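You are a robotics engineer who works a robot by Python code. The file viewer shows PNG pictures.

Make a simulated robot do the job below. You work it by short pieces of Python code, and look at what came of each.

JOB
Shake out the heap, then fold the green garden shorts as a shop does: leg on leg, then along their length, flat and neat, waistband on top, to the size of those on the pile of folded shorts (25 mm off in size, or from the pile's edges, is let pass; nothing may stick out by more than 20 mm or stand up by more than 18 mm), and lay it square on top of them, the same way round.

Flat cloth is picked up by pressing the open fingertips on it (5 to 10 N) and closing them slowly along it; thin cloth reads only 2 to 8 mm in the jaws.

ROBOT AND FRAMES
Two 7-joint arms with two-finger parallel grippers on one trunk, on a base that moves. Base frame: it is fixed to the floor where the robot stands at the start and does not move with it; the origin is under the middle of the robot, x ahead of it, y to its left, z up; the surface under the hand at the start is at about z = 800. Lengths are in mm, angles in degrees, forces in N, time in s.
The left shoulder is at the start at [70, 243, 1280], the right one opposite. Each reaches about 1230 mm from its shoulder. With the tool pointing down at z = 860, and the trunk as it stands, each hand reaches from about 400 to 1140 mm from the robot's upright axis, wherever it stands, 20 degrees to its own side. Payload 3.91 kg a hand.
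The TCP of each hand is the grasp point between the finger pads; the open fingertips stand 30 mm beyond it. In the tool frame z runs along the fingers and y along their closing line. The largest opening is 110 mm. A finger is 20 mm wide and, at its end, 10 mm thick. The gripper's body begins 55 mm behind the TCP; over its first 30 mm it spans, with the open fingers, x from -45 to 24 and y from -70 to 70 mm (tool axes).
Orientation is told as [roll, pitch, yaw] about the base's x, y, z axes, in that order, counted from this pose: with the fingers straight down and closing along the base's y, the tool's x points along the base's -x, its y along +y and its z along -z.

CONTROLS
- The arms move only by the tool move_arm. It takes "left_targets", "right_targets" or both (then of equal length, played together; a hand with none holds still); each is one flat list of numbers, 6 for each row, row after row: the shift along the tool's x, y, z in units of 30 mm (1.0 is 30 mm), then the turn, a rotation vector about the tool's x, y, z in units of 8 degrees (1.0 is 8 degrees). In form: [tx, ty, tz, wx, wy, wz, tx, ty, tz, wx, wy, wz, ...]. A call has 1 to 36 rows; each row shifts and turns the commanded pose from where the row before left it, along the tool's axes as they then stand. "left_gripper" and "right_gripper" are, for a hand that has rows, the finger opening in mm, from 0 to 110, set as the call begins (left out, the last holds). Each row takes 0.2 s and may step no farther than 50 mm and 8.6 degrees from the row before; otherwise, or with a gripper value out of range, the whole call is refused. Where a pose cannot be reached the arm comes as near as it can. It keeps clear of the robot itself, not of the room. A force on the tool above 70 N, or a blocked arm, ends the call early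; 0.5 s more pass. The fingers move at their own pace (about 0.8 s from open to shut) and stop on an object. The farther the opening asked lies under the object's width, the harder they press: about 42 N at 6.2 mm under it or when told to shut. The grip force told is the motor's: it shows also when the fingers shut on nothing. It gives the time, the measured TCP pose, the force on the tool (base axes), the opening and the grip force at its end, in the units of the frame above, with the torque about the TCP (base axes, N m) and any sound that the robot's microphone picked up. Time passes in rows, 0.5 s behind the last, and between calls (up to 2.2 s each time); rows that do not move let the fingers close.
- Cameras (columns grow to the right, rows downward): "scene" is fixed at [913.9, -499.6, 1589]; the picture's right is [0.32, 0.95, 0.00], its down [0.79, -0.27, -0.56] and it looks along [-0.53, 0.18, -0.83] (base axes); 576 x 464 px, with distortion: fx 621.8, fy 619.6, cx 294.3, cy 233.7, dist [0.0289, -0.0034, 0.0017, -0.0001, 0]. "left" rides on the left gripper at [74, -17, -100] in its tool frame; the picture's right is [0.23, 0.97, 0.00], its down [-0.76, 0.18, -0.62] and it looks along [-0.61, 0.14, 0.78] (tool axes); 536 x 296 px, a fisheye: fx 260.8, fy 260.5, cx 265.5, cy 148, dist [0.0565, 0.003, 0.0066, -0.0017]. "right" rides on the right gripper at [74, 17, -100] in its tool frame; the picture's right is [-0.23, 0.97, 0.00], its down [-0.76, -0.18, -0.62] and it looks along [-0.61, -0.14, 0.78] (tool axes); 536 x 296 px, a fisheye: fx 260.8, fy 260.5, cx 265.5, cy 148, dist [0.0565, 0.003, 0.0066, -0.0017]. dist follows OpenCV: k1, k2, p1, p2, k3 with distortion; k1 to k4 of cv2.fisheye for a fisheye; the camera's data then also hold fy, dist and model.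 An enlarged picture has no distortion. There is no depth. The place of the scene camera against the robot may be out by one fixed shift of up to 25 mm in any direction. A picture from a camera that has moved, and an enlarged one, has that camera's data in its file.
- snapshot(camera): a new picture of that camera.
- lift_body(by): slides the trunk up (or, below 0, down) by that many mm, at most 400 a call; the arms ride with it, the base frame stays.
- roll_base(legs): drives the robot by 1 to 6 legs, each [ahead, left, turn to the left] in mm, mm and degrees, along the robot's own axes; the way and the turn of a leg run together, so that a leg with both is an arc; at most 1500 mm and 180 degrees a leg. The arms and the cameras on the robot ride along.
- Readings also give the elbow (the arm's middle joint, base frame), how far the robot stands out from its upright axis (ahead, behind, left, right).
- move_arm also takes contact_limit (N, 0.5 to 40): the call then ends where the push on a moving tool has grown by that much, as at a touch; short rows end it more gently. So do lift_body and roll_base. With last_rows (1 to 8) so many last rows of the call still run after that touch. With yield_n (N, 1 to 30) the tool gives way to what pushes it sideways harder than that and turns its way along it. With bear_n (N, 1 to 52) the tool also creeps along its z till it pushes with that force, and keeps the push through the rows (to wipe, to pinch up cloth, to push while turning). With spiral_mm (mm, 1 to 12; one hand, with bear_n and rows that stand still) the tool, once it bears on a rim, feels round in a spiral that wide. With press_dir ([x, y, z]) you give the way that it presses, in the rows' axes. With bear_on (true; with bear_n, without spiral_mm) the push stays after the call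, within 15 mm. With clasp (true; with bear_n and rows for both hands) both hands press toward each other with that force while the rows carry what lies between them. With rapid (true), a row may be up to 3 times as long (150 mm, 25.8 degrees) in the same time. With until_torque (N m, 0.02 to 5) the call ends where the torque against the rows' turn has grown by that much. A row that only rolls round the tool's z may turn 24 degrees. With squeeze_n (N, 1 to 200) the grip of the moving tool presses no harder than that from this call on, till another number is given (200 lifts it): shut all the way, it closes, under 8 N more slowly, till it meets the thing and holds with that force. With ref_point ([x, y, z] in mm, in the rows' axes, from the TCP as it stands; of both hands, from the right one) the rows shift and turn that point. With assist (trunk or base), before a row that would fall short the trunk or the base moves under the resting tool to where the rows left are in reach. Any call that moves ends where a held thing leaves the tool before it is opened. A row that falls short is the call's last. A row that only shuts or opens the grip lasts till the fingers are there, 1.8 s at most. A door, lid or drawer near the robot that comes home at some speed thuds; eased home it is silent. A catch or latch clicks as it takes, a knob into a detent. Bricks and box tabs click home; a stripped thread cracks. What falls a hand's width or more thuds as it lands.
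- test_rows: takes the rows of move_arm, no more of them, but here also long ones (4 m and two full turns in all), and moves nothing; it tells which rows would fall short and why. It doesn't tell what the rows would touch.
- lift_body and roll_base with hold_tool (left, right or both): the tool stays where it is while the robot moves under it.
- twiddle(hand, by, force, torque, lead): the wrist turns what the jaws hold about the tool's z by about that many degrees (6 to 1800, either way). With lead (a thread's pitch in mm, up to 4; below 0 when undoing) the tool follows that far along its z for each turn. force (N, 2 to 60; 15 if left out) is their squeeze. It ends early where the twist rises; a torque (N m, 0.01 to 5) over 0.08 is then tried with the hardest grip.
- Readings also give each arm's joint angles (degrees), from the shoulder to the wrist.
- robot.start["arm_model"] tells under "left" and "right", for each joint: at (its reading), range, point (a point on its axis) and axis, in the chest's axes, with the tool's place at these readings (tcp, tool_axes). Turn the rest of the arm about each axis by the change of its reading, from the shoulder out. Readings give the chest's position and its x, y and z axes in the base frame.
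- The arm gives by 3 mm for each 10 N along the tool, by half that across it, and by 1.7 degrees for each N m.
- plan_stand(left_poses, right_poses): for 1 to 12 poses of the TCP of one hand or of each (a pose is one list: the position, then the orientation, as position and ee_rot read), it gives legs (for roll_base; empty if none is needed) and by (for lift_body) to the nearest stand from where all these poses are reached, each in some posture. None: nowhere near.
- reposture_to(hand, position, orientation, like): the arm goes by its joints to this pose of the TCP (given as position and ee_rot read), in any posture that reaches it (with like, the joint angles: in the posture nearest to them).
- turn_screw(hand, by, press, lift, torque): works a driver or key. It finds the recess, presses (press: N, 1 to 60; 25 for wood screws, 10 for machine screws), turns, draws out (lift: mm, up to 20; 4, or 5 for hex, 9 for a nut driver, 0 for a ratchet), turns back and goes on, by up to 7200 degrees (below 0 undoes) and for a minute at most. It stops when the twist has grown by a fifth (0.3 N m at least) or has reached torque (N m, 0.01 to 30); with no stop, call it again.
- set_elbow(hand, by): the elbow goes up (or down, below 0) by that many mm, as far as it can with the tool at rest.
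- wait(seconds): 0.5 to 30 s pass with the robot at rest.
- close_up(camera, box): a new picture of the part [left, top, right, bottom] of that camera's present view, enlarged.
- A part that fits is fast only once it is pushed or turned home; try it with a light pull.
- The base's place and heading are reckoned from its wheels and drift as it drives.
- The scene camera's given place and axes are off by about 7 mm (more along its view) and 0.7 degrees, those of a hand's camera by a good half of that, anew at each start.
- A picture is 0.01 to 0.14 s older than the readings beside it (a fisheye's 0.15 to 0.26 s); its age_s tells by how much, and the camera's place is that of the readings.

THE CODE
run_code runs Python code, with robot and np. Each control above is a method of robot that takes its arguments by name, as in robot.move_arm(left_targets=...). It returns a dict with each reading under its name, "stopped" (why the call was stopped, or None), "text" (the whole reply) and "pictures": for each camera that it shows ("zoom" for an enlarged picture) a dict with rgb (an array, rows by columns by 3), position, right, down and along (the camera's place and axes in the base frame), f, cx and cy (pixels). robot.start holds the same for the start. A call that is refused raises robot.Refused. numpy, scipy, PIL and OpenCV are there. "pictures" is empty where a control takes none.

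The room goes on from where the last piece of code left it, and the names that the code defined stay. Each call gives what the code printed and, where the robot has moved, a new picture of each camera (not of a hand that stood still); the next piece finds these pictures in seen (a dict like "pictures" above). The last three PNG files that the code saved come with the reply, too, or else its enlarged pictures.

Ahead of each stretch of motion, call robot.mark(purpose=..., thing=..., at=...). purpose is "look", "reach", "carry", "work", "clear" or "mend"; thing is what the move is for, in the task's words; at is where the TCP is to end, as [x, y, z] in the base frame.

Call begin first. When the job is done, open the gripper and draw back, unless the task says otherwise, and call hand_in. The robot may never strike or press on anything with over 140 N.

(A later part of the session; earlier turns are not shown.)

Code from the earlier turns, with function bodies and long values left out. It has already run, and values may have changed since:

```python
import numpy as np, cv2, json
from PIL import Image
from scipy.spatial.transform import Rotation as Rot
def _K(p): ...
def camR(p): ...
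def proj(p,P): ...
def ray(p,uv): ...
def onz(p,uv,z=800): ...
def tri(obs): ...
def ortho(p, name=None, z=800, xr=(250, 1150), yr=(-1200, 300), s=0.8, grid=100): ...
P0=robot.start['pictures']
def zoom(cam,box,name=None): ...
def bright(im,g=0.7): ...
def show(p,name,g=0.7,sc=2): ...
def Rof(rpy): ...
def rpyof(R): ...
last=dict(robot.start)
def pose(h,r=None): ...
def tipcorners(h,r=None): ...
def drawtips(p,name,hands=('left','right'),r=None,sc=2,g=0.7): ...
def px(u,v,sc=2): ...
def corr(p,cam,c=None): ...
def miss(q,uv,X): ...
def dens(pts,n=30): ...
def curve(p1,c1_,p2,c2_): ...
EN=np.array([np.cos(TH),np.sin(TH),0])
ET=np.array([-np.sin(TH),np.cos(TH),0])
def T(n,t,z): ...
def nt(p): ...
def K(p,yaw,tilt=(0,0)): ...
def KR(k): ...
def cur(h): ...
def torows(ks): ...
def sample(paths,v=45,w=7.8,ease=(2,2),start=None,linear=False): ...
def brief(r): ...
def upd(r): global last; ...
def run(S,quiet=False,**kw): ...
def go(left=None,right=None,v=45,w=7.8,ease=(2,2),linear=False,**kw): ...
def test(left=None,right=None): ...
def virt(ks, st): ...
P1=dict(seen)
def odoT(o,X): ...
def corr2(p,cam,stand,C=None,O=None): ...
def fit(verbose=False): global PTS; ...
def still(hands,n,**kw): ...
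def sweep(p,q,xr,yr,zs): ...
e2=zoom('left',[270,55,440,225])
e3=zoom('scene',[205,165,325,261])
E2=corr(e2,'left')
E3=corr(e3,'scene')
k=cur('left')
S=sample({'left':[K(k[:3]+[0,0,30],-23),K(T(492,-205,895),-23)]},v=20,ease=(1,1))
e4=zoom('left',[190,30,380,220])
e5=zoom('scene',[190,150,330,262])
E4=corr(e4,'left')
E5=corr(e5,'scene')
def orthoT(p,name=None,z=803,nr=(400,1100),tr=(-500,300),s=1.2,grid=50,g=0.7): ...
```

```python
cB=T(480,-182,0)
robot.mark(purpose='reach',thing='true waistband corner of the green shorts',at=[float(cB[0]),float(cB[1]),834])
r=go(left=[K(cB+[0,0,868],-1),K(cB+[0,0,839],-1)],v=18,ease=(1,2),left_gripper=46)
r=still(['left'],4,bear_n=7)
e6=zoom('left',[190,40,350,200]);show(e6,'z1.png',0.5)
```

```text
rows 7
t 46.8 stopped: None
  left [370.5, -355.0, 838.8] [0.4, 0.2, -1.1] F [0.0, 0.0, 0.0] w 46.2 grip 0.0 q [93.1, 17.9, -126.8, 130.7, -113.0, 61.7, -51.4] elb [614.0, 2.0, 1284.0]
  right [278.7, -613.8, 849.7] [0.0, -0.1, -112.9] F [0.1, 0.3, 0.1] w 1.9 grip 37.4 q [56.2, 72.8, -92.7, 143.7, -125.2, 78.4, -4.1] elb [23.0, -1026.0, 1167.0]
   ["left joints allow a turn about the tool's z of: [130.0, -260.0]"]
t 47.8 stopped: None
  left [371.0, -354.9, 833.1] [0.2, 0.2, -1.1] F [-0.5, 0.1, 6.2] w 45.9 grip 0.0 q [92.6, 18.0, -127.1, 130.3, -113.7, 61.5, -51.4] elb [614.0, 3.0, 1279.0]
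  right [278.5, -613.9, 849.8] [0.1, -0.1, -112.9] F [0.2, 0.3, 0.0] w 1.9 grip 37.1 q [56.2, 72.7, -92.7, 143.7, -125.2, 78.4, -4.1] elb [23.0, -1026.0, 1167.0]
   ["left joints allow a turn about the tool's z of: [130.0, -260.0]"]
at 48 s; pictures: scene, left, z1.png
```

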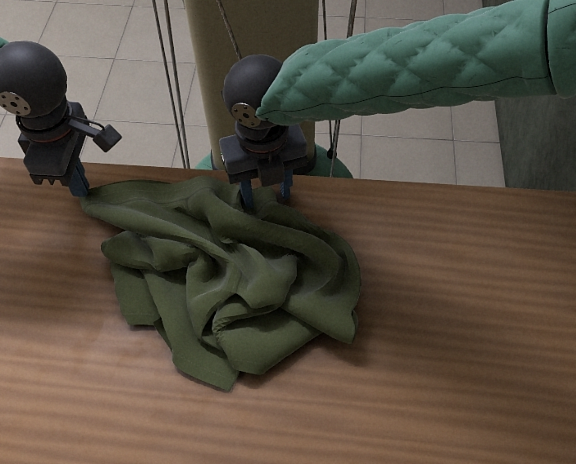

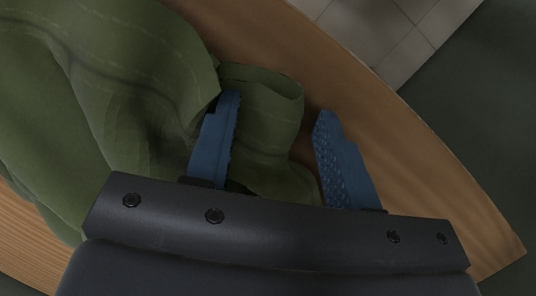

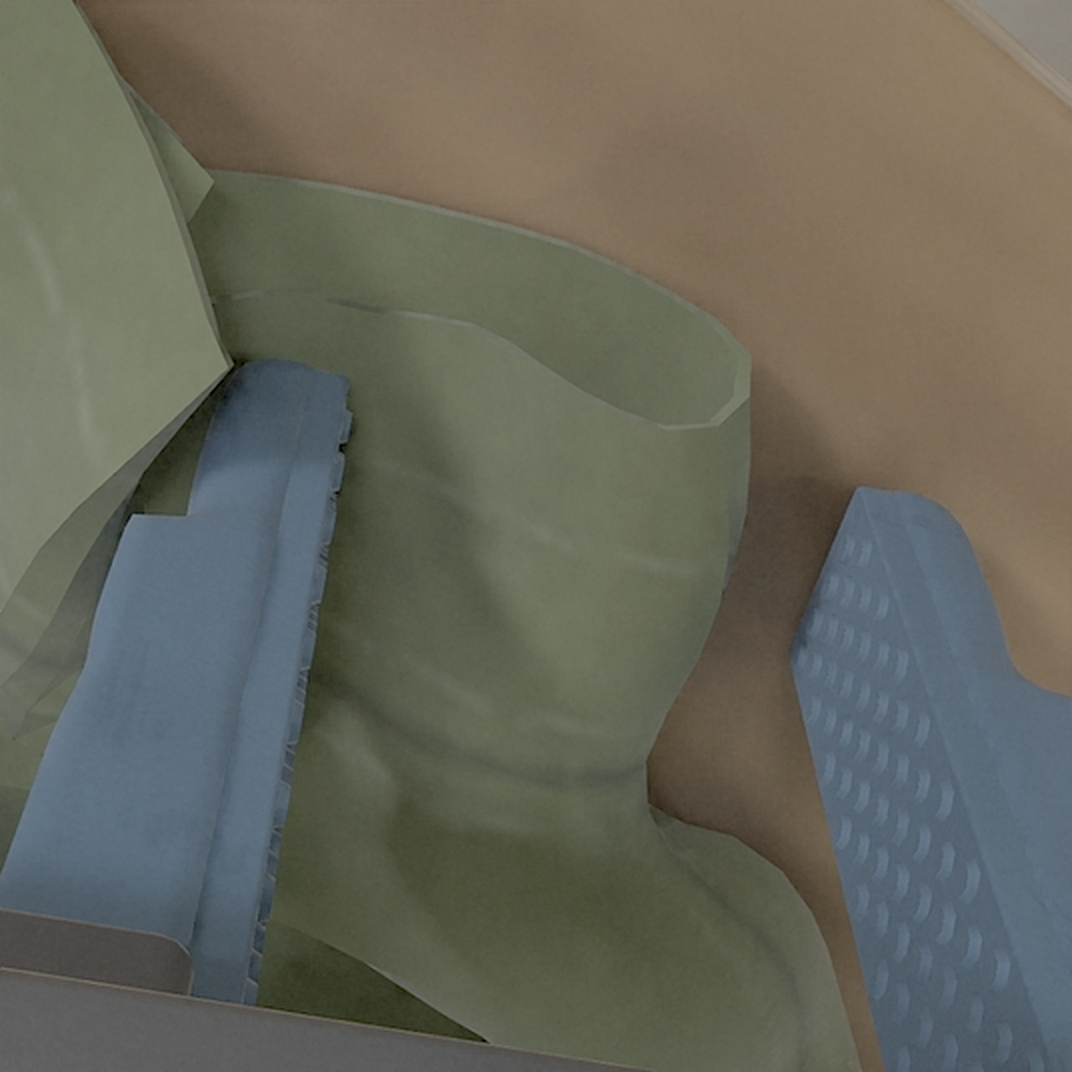

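```python
r=still(['left'],6,bear_n=7,left_gripper=0,squeeze_n=40)
e6=zoom('left',[190,40,350,200]);show(e6,'z1.png',0.5)
```

```text
t 50.1 stopped: None
  left [371.2, -355.6, 833.2] [0.1, 0.2, -1.1] F [-1.0, -0.1, 7.3] w 4.1 grip 41.6 q [92.6, 18.0, -127.0, 130.2, -113.6, 61.5, -51.5] elb [614.0, 3.0, 1278.0]
  right [278.6, -613.9, 849.7] [0.0, -0.1, -112.9] F [0.2, 0.4, 0.1] w 1.9 grip 37.2 q [56.2, 72.7, -92.7, 143.7, -125.2, 78.4, -4.2] elb [24.0, -1026.0, 1167.0]
   ["left joints allow a turn about the tool's z of: [130.0, -260.0]"]
at 50 s; pictures: scene, left, z1.png
```

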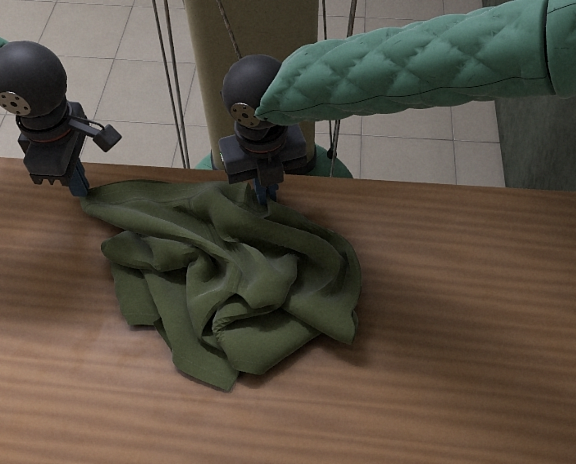

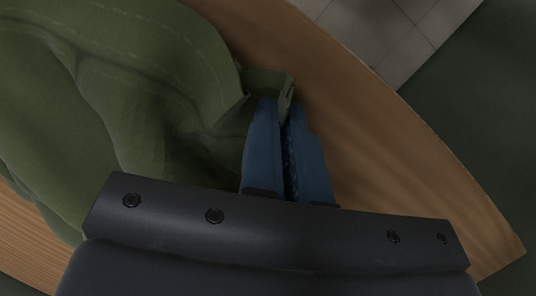

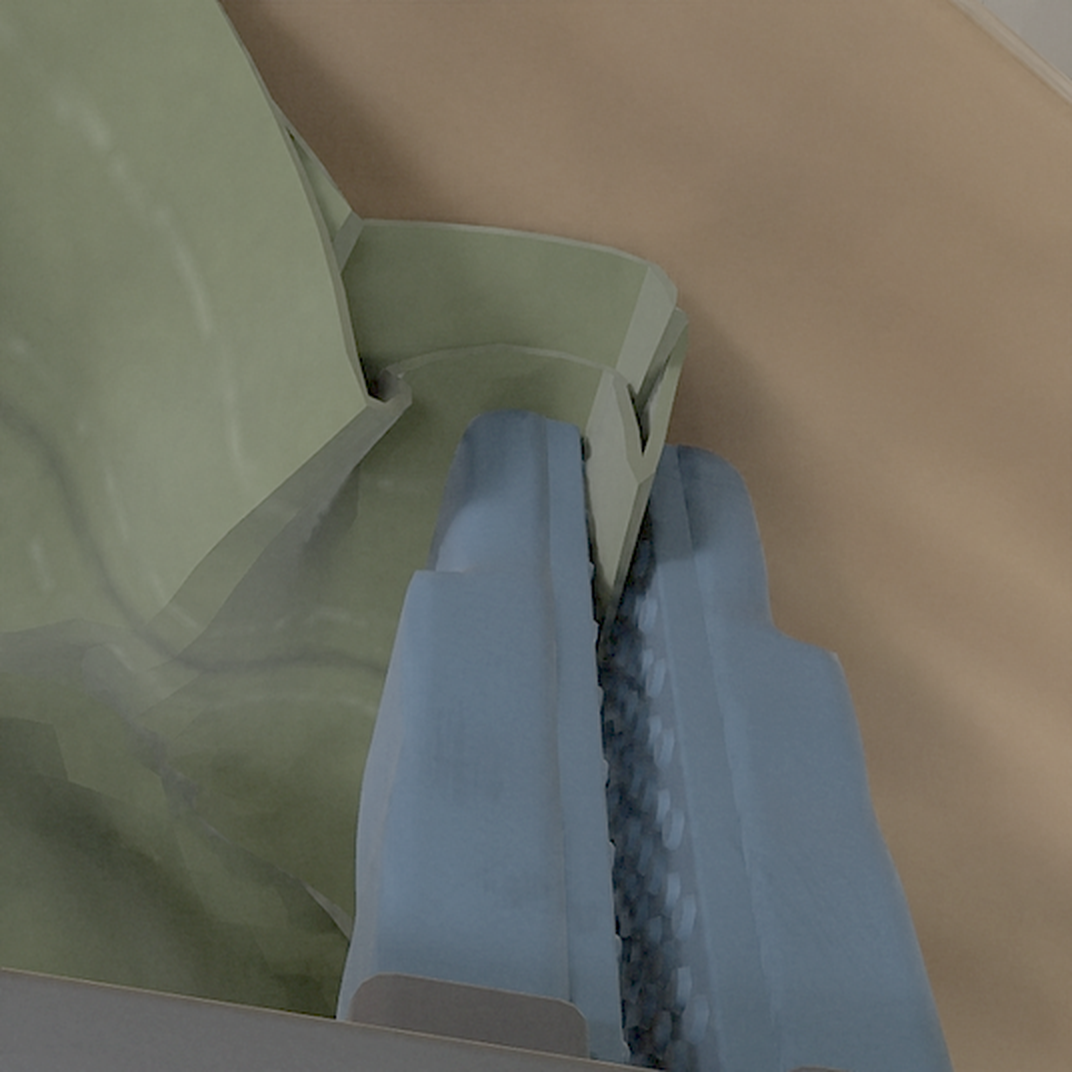

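```python
Lp=[K(T(540,-140,980),-15),K(T(660,-60,1220),-23),K(T(720,-10,1350),-23)]
Rp=[K(T(545,-428,985),-113),K(T(660,-357,1220),-113),K(T(720,-312,1350),-113)]
t_=test(Lp,Rp)
if 'every row' in t_['text']:
    robot.mark(purpose='work',thing='lift and shake out the green shorts',at=[float(v) for v in T(720,-10,1350)])
    r=go(left=Lp,right=Rp,v=40)
    f1=zoom('left',[0,0,320,160]);show(f1,'z1.png',0.6)
```

```text
right hand would fall short: row 1 (row 1: joint 4 at its end (1 is at the shoulder); short by 86.0 mm and 0.0 degrees; another posture of the arm reaches the last pose; with assist the robot looks for a place from which the rows are in reach)
at 50 s; pictures: scene
```

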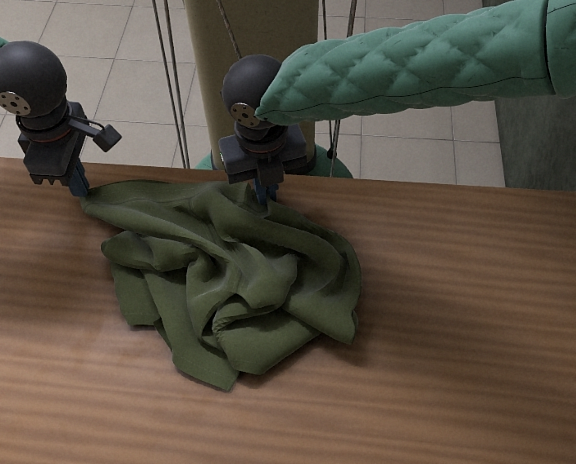

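```python
Lp=[K(T(590,-135,950),-15),K(T(690,-60,1190),-23),K(T(730,-10,1350),-23)]
Rp=[K(T(600,-422,955),-113),K(T(690,-357,1190),-113),K(T(730,-312,1350),-113)]
S=sample({'left':Lp,'right':Rp},v=40)
t_=robot.test_rows(left_targets=torows(S['left']),right_targets=torows(S['right']));print(t_['text'])
if 'every row' in t_['text']:
    robot.mark(purpose='work',thing='lift and shake out the green shorts',at=[float(v) for v in T(730,-10,1350)])
    r=run(S)
    f1=zoom('left',[0,0,320,160]);show(f1,'z1.png',0.6)
```

```text
every row is in reach
rows 18
t 54.8 stopped: None
  left [665.9, -295.6, 1348.3] [0.2, 0.2, -23.1] F [-0.2, -0.5, -1.7] w 4.1 grip 41.4 q [127.2, 36.2, -108.3, 105.1, -60.8, 87.7, -127.5] elb [496.0, 183.0, 1548.0]
  right [548.4, -570.9, 1351.5] [0.1, -0.2, -112.9] F [0.1, 0.5, -0.9] w 1.9 grip 37.1 q [107.7, 48.9, -80.6, 114.3, -70.0, 105.5, -10.1] elb [246.0, -948.0, 1403.0]
   ["left joints allow a turn about the tool's z of: [50.0, -320.0]", "right joints allow a turn about the tool's z of: [190.0, -160.0]"]
at 55 s; pictures: scene, right, left, z1.png
```

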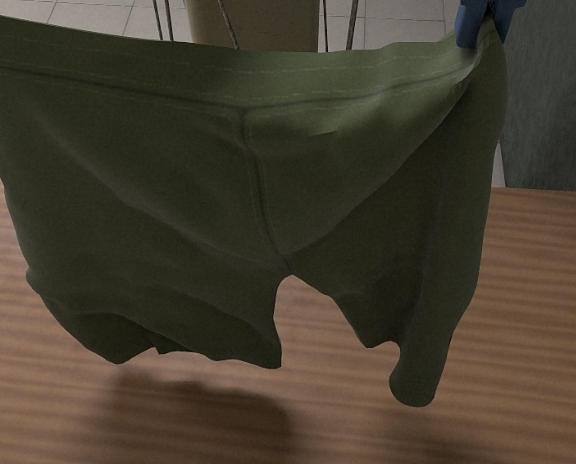

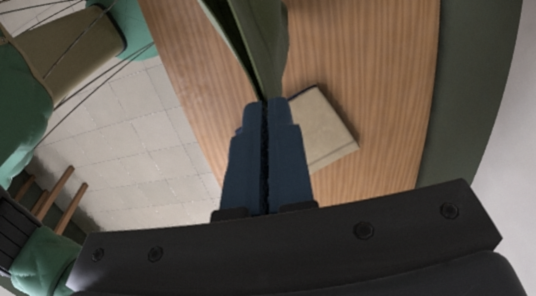

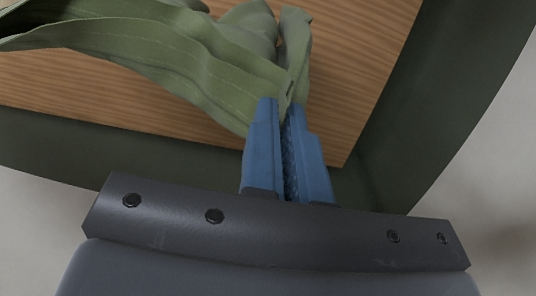

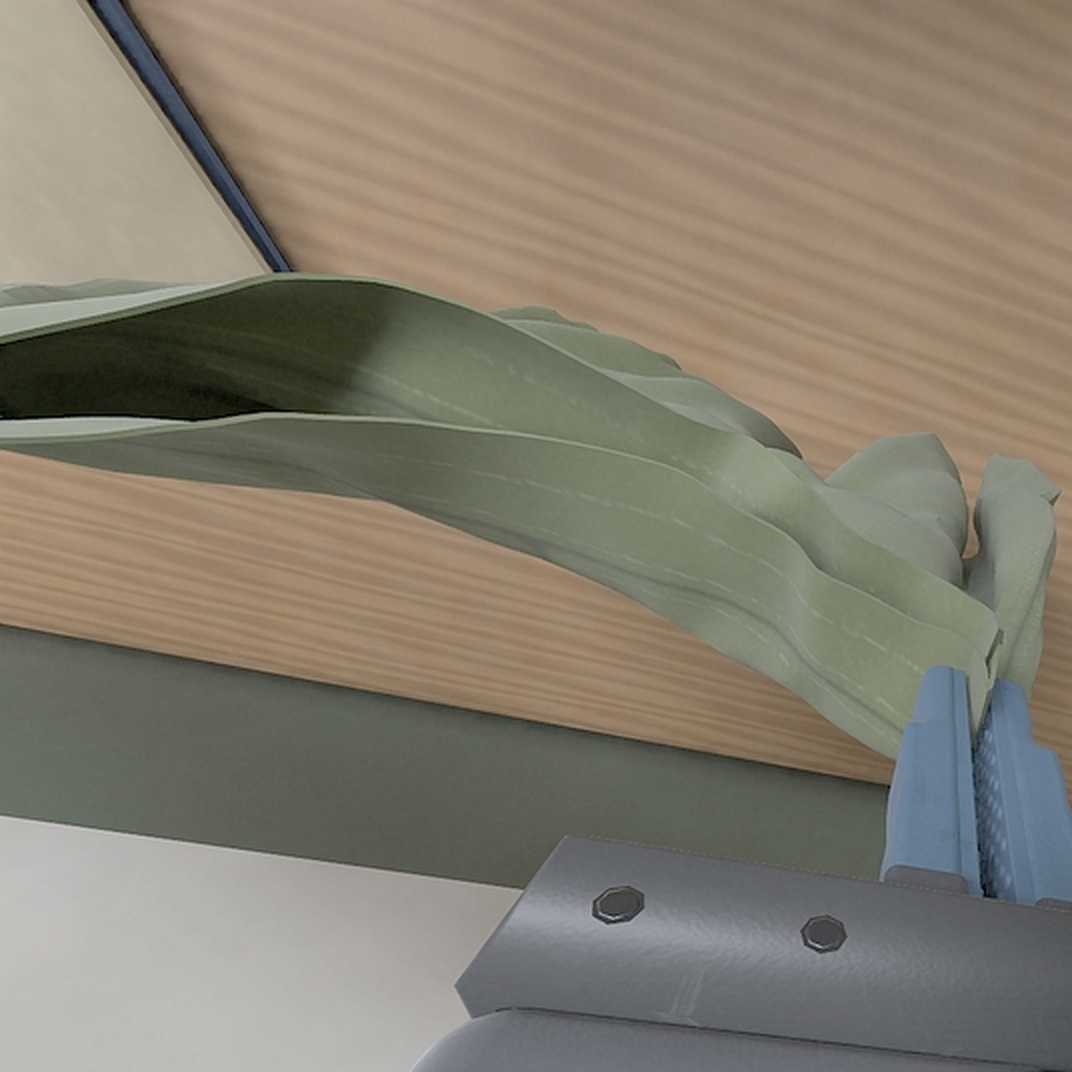

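```python
f2=zoom('scene',[0,0,576,464]);show(f2,'z1.png',0.55)
F1=corr(f1,'left');F2=corr(f2,'scene')
print({a:(b if a!='rgb' else b.shape) for a,b in f2.items()})
```

```text
{'position': array([ 913.9, -499.6, 1589. ]), 'right': array([0.3189, 0.9478, 0.    ]), 'down': array([ 0.7882, -0.2652, -0.5554]), 'along': array([-0.5264,  0.1771, -0.8316]), 'f': 617.7, 'cx': 292.1, 'cy': 232.4, 'age_s': 0.051, 'rgb': (461, 576, 3)}
at 58 s; pictures: z1.png
```

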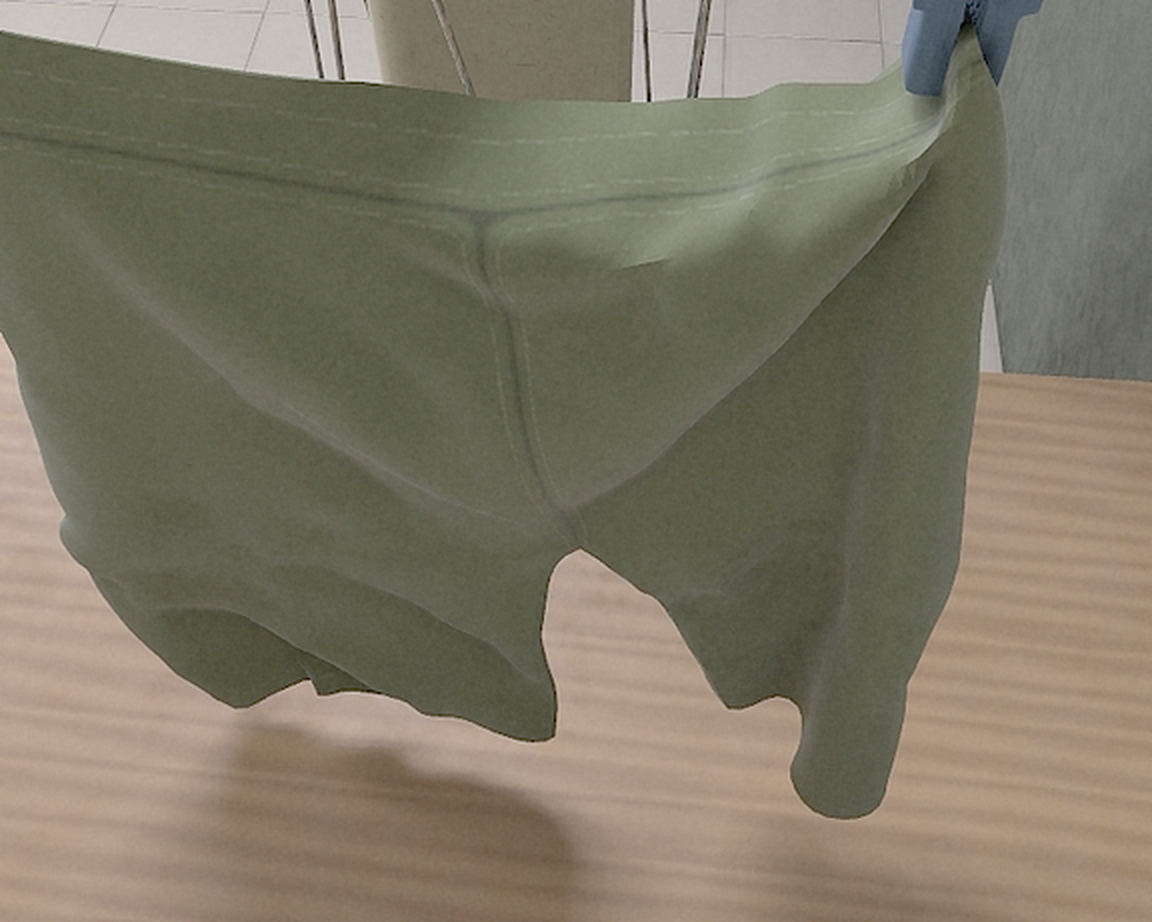

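```python
def onn(p,uv,n):
    D=ray(p,uv);o=np.asarray(p['position']);return o+D*((n-o@EN)/(D@EN))[:,None]
X=onn(F2,[px(*u) for u in[(0,137),(240,178),(483,215),(720,192),(900,150),(580,548)]],735);print(np.c_[nt(X),X[:,2]].round())
robot.mark(purpose='work',thing='draw the waistband taut',at=[float(v) for v in T(730,1,1350)])
r=go(left=[K(T(730,1,1350),-15)],right=[K(T(730,-323,1350),-113)],v=8,w=4,ease=(1,1))
```

```text
[[ 735. -312. 1279.]
 [ 735. -235. 1266.]
 [ 735. -154. 1254.]
 [ 735.  -75. 1270.]
 [ 735.  -21. 1291.]
 [ 735. -123. 1027.]]
rows 4
t 59.3 stopped: None
  left [672.7, -285.0, 1349.9] [0.3, 0.1, -15.1] F [-0.5, -0.8, -1.4] w 4.1 grip 42.5 q [128.1, 36.8, -109.6, 104.9, -60.6, 87.4, -121.0] elb [491.0, 190.0, 1551.0]
  right [546.1, -583.4, 1349.5] [-0.1, 0.2, -113.0] F [0.4, 0.6, -1.0] w 1.9 grip 37.3 q [110.7, 50.5, -84.5, 114.5, -69.0, 103.3, -11.9] elb [228.0, -955.0, 1416.0]
   ["left joints allow a turn about the tool's z of: [50.0, -310.0]", "right joints allow a turn about the tool's z of: [190.0, -160.0]"]
at 59 s; pictures: scene, right, left
```

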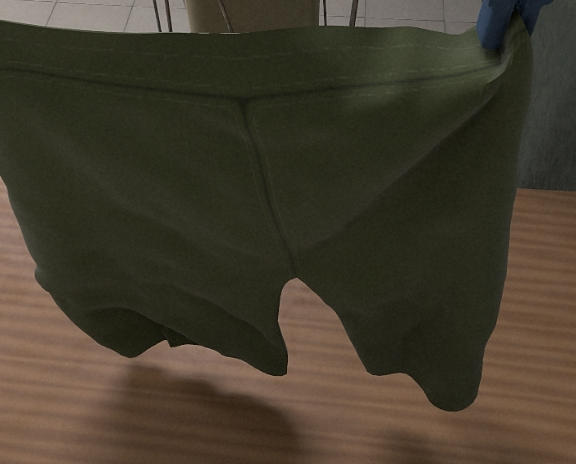

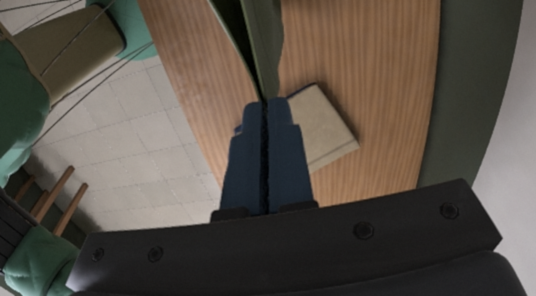

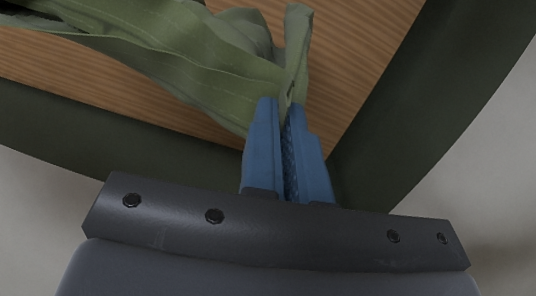

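```python
def pair(n,tc,z,sep,ang=0,dl=0):
    # ang: turn of the pair to the left from side by side; returns left, right keyframes
    a=np.radians(ang);u=-np.sin(a)*EN+np.cos(a)*ET;c=T(n,tc,z)
    return K(c+u*sep/2,-23+ang+dl),K(c-u*sep/2,-113+ang)
seq=[(730,1375),(790,1400),(790,1400),(675,1350),(675,1350),(790,1400),(790,1400),(675,1350),(675,1350),(790,1400),(790,1400),(730,1350),(730,1350),(730,1350)]
S={'left':[cur('left')],'right':[cur('right')]}
for n_,z_ in seq:
    a,b=pair(n_,-161,z_,334,dl=8);S['left'].append(a);S['right'].append(b)
S={h:np.array(v) for h,v in S.items()}
t_=robot.test_rows(left_targets=torows(S['left']),right_targets=torows(S['right']));print(t_['text'])
if 'every row' in t_['text']:
    robot.mark(purpose='work',thing='shake out the green shorts',at=[float(v) for v in S['left'][-1][:3]])
    r=run(S,rapid=True)
```

```text
every row is in reach
rows 14
t 63.7 stopped: stopped in row 6 (left hand): the arm was blocked (forearm on something outside); the commanded pose is now the measured one
  left [638.8, -266.1, 1350.2] [-0.2, -0.7, -15.5] F [-0.6, -0.6, -2.0] w 4.1 grip 41.7 q [129.8, 40.0, -109.0, 110.5, -60.5, 86.8, -118.7] elb [475.0, 219.0, 1550.0]
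  right [509.4, -570.7, 1351.5] [0.7, -0.1, -113.0] F [0.1, 0.3, -1.5] w 1.9 grip 36.9 q [111.8, 51.9, -83.5, 119.4, -67.4, 103.3, -8.1] elb [215.0, -961.0, 1418.0]
   ["left joints allow a turn about the tool's z of: [60.0, -310.0]", "right joints allow a turn about the tool's z of: [190.0, -160.0]", 'the left forearm leant on something, up to 61 N', 'stops so far: 1', 'stopped in row 6 (left hand): the arm was blocked (forearm on something outside); the commanded pose is now the measured one']
at 64 s; pictures: scene, right, left
```

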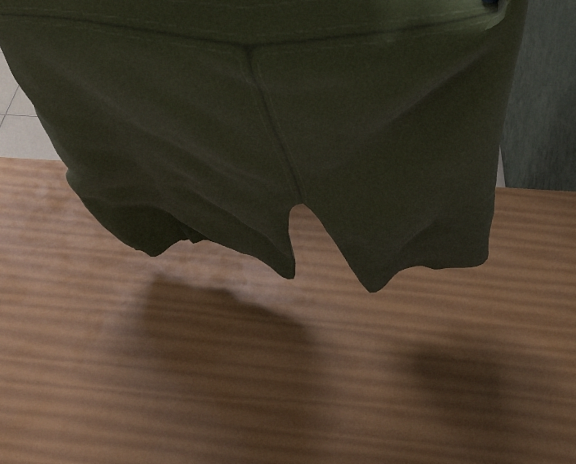

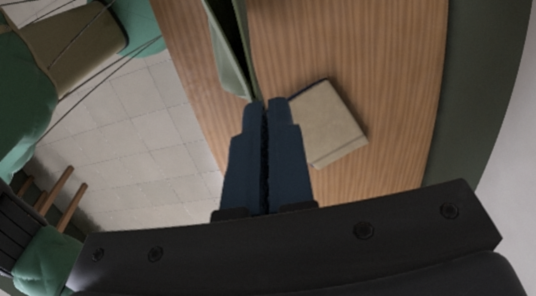

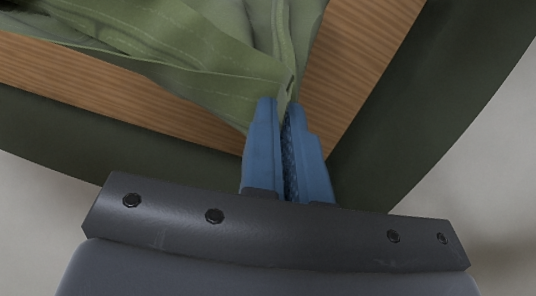

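```python
Sc=corr(P0['scene'],'scene')
print('wall foot',nt(onz(Sc,[[505,187],[494,90],[483,0]],0)).round(),'left elbow',nt(np.array(last['left_elbow'])).round())
AM=robot.start['arm_model']
def fk(h,q,ch=None):
    ch=ch or (np.array(last['chest position']),np.array(last['chest axes']).T)
    m=AM[h];Rr=np.eye(3);tt=np.zeros(3);pts=[];axs=[]
    for i in range(7):
        p=Rr@np.array(m['point'][i])+tt;a=Rr@np.array(m['axis'][i]);a/=np.linalg.norm(a);pts.append(p);axs.append(a)
        Q=Rot.from_rotvec(a*np.radians(q[i]-m['at'][i])).as_matrix();Rr=Q@Rr;tt=Q@(tt-p)+p
    tcp=Rr@np.array(m['tcp'])+tt;Rt=Rr@np.array(m['tool_axes']).T
    c,A=ch
    return A@tcp+c,A@Rt,np.array(pts)@A.T+c,np.array(axs)@A.T
for h in('left','right'):
    o=fk(h,last[h+'_joint angles']);print(h,o[0].round(),last[h+'_position'],o[2].round(),last[h+'_elbow'])
def track(h,q,ks,ch=None,W=None):
    q=np.array(q,float);out=[];rg=np.array(AM[h]['range'])
    for a,b in zip(ks[:-1],ks[1:]):
        for f in np.linspace(0,1,4)[1:]:
            k=a+(b-a)*f
            for it in range(4):
                p,R,pts,axs=fk(h,q,ch)
                e=np.r_[(k[:3]-p)/1000,Rot.from_matrix(KR(k)@R.T).as_rotvec()]
                J=np.vstack([np.cross(axs,(p-pts)/1000).T,axs.T])
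                Wi=np.diag(W if W is not None else np.ones(7))
                q+=np.degrees(Wi@J.T@np.linalg.solve(J@Wi@J.T+1e-6*np.eye(6),e))
        out.append(np.r_[q,fk(h,q,ch)[2][3]])
    return np.array(out)
# check against the lift just made
k0=K([371.2,-355.6,833.2],-1);ks=sample({'left':[K(T(590,-135,950),-15),K(T(690,-60,1190),-23),K(T(730,-10,1350),-23)]},v=40,start={'left':k0})['left']
print(track('left',[92.6,18.0,-127.0,130.2,-113.6,61.5,-51.5],ks)[-1].round(1),'true [127.2, 36.2, -108.3, 105.1, -60.8, 87.7, -127.5] [496,183,1548]')
k0=K([445.3,-18.0,999.4],0);k0=K([384.3,-357.3,999.6],-12);ks=sample({'left':[K([425,-388,965],-8),K([440,-397,895],-6)]},start={'left':k0},v=10)['left']
print(track('left',[135.3,-1.6,-142.3,136.5,-80.3,24.9,-71.1],ks)[-1].round(1),'true [105.8, 13.6, -129.4, 125.2, -98.3, 52.4, -64.9] [600,-35,1400]')
print(last['chest position'],last['robot x, y, heading'],last['trunk travel left (down, up)'])
g1=zoom('scene',[0,0,576,464]);show(g1,'z1.png',0.55)
```

```text
wall foot [[ -200.   468.]
 [ -630.   477.]
 [-1129.   483.]] left elbow [352. 387.]
left [ 632. -258. 1354.] [638.8, -266.1, 1350.2] [[  61. -104. 1278.]
 [  79.  -19. 1278.]
 [ 195.   63. 1357.]
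 [ 484.  224. 1546.]
 [ 552.   75. 1558.]
 [ 629. -255. 1544.]
 [ 630. -256. 1489.]] [475.0, 219.0, 1550.0]
right [ 503. -563. 1356.] [509.4, -570.7, 1351.5] [[  -3. -409. 1280.]
 [ -21. -494. 1280.]
 [  43. -638. 1317.]
 [ 223. -957. 1419.]
 [ 331. -844. 1469.]
 [ 501. -560. 1546.]
 [ 501. -561. 1491.]] [215.0, -961.0, 1418.0]
[ 126.5   35.4 -107.8  103.9  -61.    87.9 -127.7  509.8  180.6 1540.2] true [127.2, 36.2, -108.3, 105.1, -60.8, 87.7, -127.5] [496,183,1548]
[ 124.1   -9.2 -148.1  123.8  -83.8   21.6  -64.7  505.9 -217.7 1547.8] true [105.8, 13.6, -129.4, 125.2, -98.3, 52.4, -64.9] [600,-35,1400]
[-33.3, -249.9, 1278.7] [-48.5, -246.6, -12.1] [-724.0, 216.0]
at 66 s; pictures: z1.png
```

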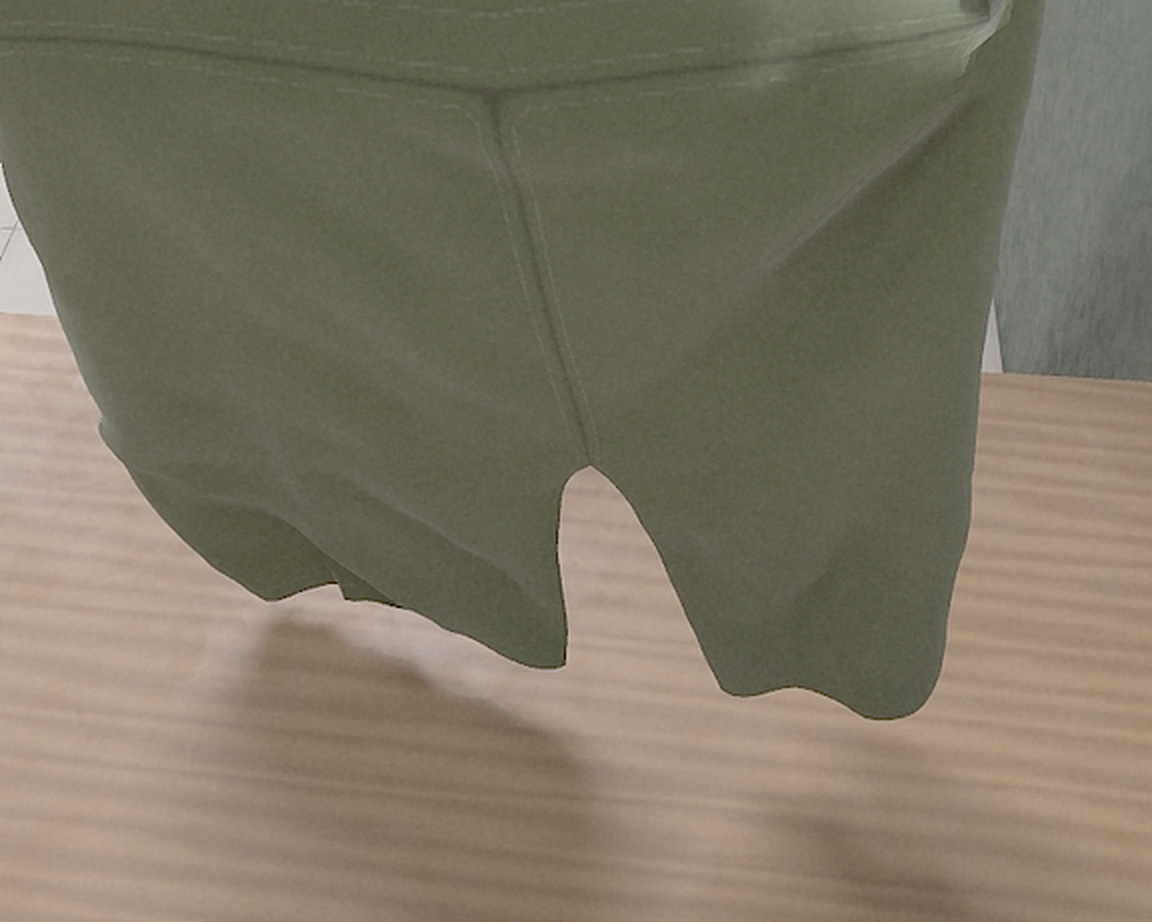

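```python
def chest_for(st):
    b=last['robot x, y, heading'];Rz=Rot.from_euler('z',st[2]-b[2],degrees=True).as_matrix()
    return Rz@(np.array(last['chest position'])-[b[0],b[1],0])+[st[0],st[1],0],Rz@np.array(last['chest axes']).T
def unvirt(k,st):
    b=last['robot x, y, heading'];d=st[2]-b[2];Rz=Rot.from_euler('z',d,degrees=True).as_matrix()
    return np.r_[Rz@(k[:3]-[b[0],b[1],0])+[st[0],st[1],0],(Rz@[k[3],k[4],0])[:2],k[5]+d]
def elbows(h,ks,st=None,q=None,k0=None):
    st=st or tuple(last['robot x, y, heading']);ch=chest_for(st)
    q=q if q is not None else last[h+'_joint angles'];prev=k0 if k0 is not None else unvirt(cur(h),st);o=[]
    for k in ks:
        n=int(max(np.linalg.norm(k[:3]-prev[:3])/60,np.linalg.norm(k[3:]-prev[3:])/12))+2
        tr_=track(h,q,np.linspace(prev,k,n),ch);q=tr_[-1,:7];prev=k
        o.append((int(nt(tr_[:,7:])[:,1].max() if h=='left' else nt(tr_[:,7:])[:,1].min()),int(tr_[-1,9])))
    return o
def pairE(n,t,z,ang,sep=334): return pair(n,t,z,sep,ang,dl=4)
for st in[(*T(40,-400,0)[:2],-12),(*T(40,-400,0)[:2],-20),(*T(20,-380,0)[:2],-16)]:
    ks=[pairE(730,-230,1350,0),pairE(740,-60,1340,45),pairE(745,0,1280,80),pairE(745,-200,1000,88),pairE(745,-460,835,90)]
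    L=[k[0] for k in ks];Rr=[k[1] for k in ks]
    L+=[K(T(600,-350,950),67),K(T(800,-100,1000),67),K(T(1025,-10,950),67),K(T(1025,-10,833),67),K(T(745,-10,1110),67),K(T(465,-10,838),67),K(T(600,-100,980),20),K(T(725,-195,833),-23),K(T(725,-195,1130),-23),K([520,-1050,1120],0),K([520,-830,865],0,(-50,0))]
    Rr+=[K(T(915,-480,900),-60),K(T(915,-460,900),-90),K(T(915,-445,900),-113),K(T(915,-445,833),-113),K(T(745,-445,1005),-113),K(T(575,-445,838),-113),K(T(520,-350,930),-160),K(T(490,-195,833),-203),K(T(490,-195,1130),-203),K([285,-1050,1120],-180),K([285,-830,865],-180,(-50,0))]
    print(np.round(st))
    test(virt(L[:11],st),virt(Rr[:11],st))
    print(' L elbow t,z',elbows('left',L,st));print(' R elbow',elbows('right',Rr,st))
```

```text
[-119. -384.  -12.]
every row is in reach
 L elbow t,z [(257, 1520), (338, 1490), (345, 1483), (335, 1446), (173, 1308), (72, 1403), (208, 1398), (195, 1288), (80, 1211), (281, 1444), (356, 1314), (338, 1420), (246, 1322), (188, 1482), (142, 1335), (-20, 1238)]
 R elbow [(-911, 1426), (-827, 1418), (-580, 1385), (-656, 1241), (-850, 1178), (-876, 1203), (-871, 1197), (-857, 1192), (-846, 1161), (-923, 1237), (-933, 1146), (-912, 1122), (-795, 1003), (-669, 1144), (-1147, 1305), (-1143, 1061)]
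[-119. -384.  -20.]
every row is in reach
 L elbow t,z [(275, 1496), (356, 1433), (365, 1413), (358, 1417), (193, 1290), (86, 1384), (228, 1388), (216, 1304), (115, 1234), (303, 1417), (369, 1289), (355, 1391), (266, 1322), (206, 1471), (159, 1370), (0, 1219)]
 R elbow [(-983, 1438), (-822, 1424), (-565, 1387), (-641, 1242), (-838, 1174), (-863, 1201), (-859, 1195), (-844, 1190), (-833, 1157), (-918, 1239), (-932, 1142), (-914, 1119), (-802, 1002), (-678, 1141), (-1152, 1241), (-1146, 1042)]
[-130. -358.  -16.]
every row is in reach
 L elbow t,z [(268, 1515), (355, 1480), (362, 1472), (352, 1441), (177, 1307), (75, 1400), (216, 1396), (203, 1288), (88, 1212), (293, 1439), (366, 1310), (348, 1416), (254, 1321), (196, 1478), (149, 1300), (-21, 1241)]
 R elbow [(-932, 1427), (-816, 1419), (-564, 1385), (-638, 1241), (-828, 1175), (-853, 1201), (-849, 1196), (-834, 1191), (-824, 1159), (-912, 1239), (-929, 1149), (-912, 1130), (-804, 1012), (-680, 1155), (-1130, 1270), (-1126, 1069)]
at 70 s; pictures: scene
```

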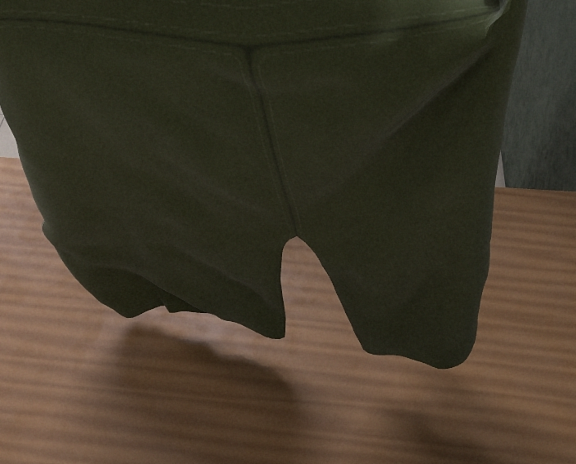

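```python
pr=robot.snapshot(camera='right')['pictures']['right'];show(pr,'z1.png',0.7)
print(nt(onz(corr(P1['right'],'right'),[[38,0],[70,95],[100,160]],801)).round())
orthoT(corr(P1['right'],'right'),'z2.png',z=801,nr=(300,1300),tr=(-1900,-500),s=0.7,grid=100);
orthoT(corr(pr,'right'),'z3.png',z=0,nr=(-900,900),tr=(-2400,0),s=0.45,grid=200);
```

```text
[[  556. -1125.]
 [  748. -1130.]
 [  919. -1131.]]
at 73 s; pictures: z1.png, z2.png, z3.png
```

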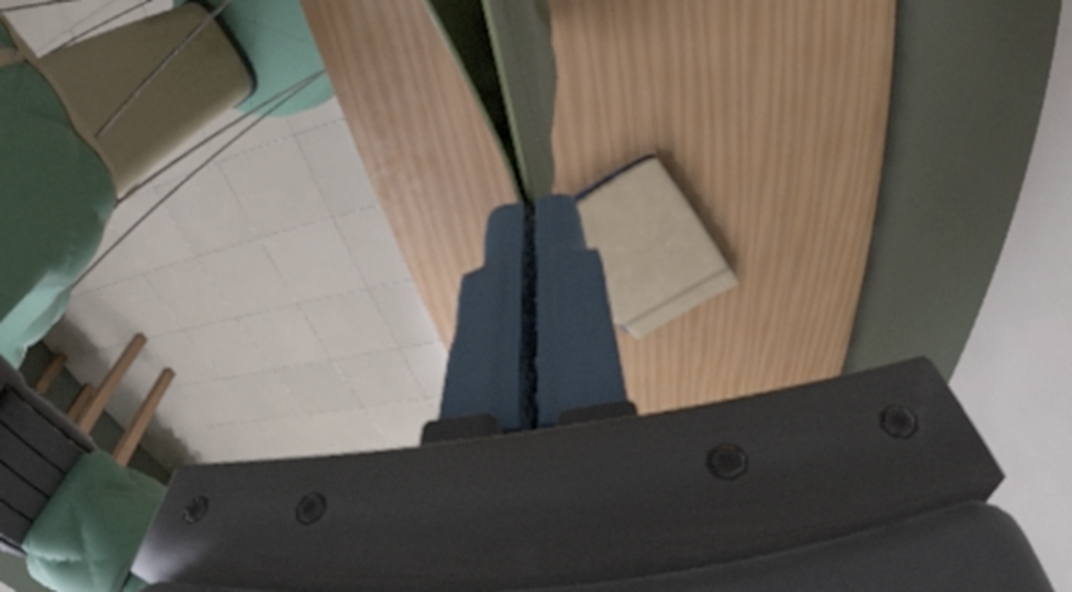

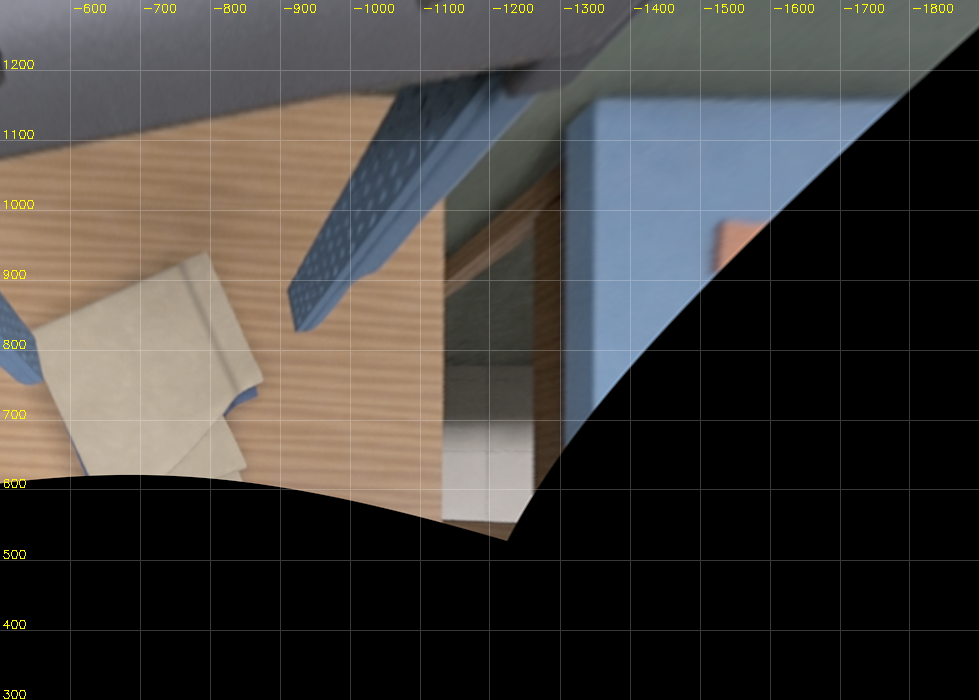

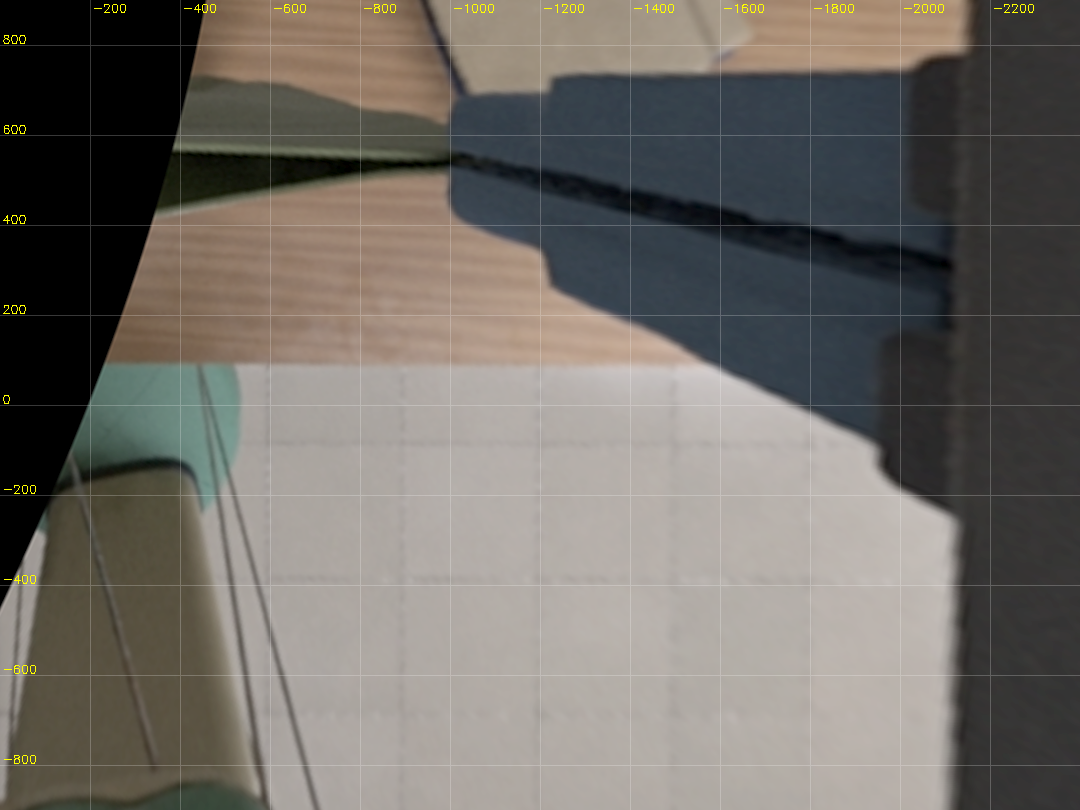

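```python
g1=zoom('scene',[20,170,520,400]);show(g1,'z1.png',0.55)
g2=zoom('left',[170,0,370,60]);show(g2,'z2.png',0.6)
g3=zoom('right',[170,0,350,20]);show(g3,'z3.png',0.6)
st=(*T(45,-450,0)[:2],-12)
test(virt(L[:11],st),virt(Rr[:11],st))
print(' L elbow t,z',elbows('left',L,st));print(' R elbow',elbows('right',Rr,st))
```

```text
every row is in reach
 L elbow t,z [(230, 1508), (303, 1468), (313, 1454), (307, 1427), (174, 1296), (77, 1391), (189, 1388), (175, 1283), (52, 1208), (255, 1429), (330, 1302), (317, 1400), (235, 1315), (175, 1469), (132, 1371), (-21, 1234)]
 R elbow [(-960, 1435), (-833, 1422), (-580, 1386), (-659, 1243), (-864, 1178), (-891, 1204), (-886, 1197), (-871, 1192), (-860, 1160), (-931, 1238), (-937, 1139), (-910, 1116), (-789, 1004), (-667, 1144), (-1191, 1287), (-1183, 1038)]
at 75 s; pictures: scene, z1.png, z2.png, z3.png
```

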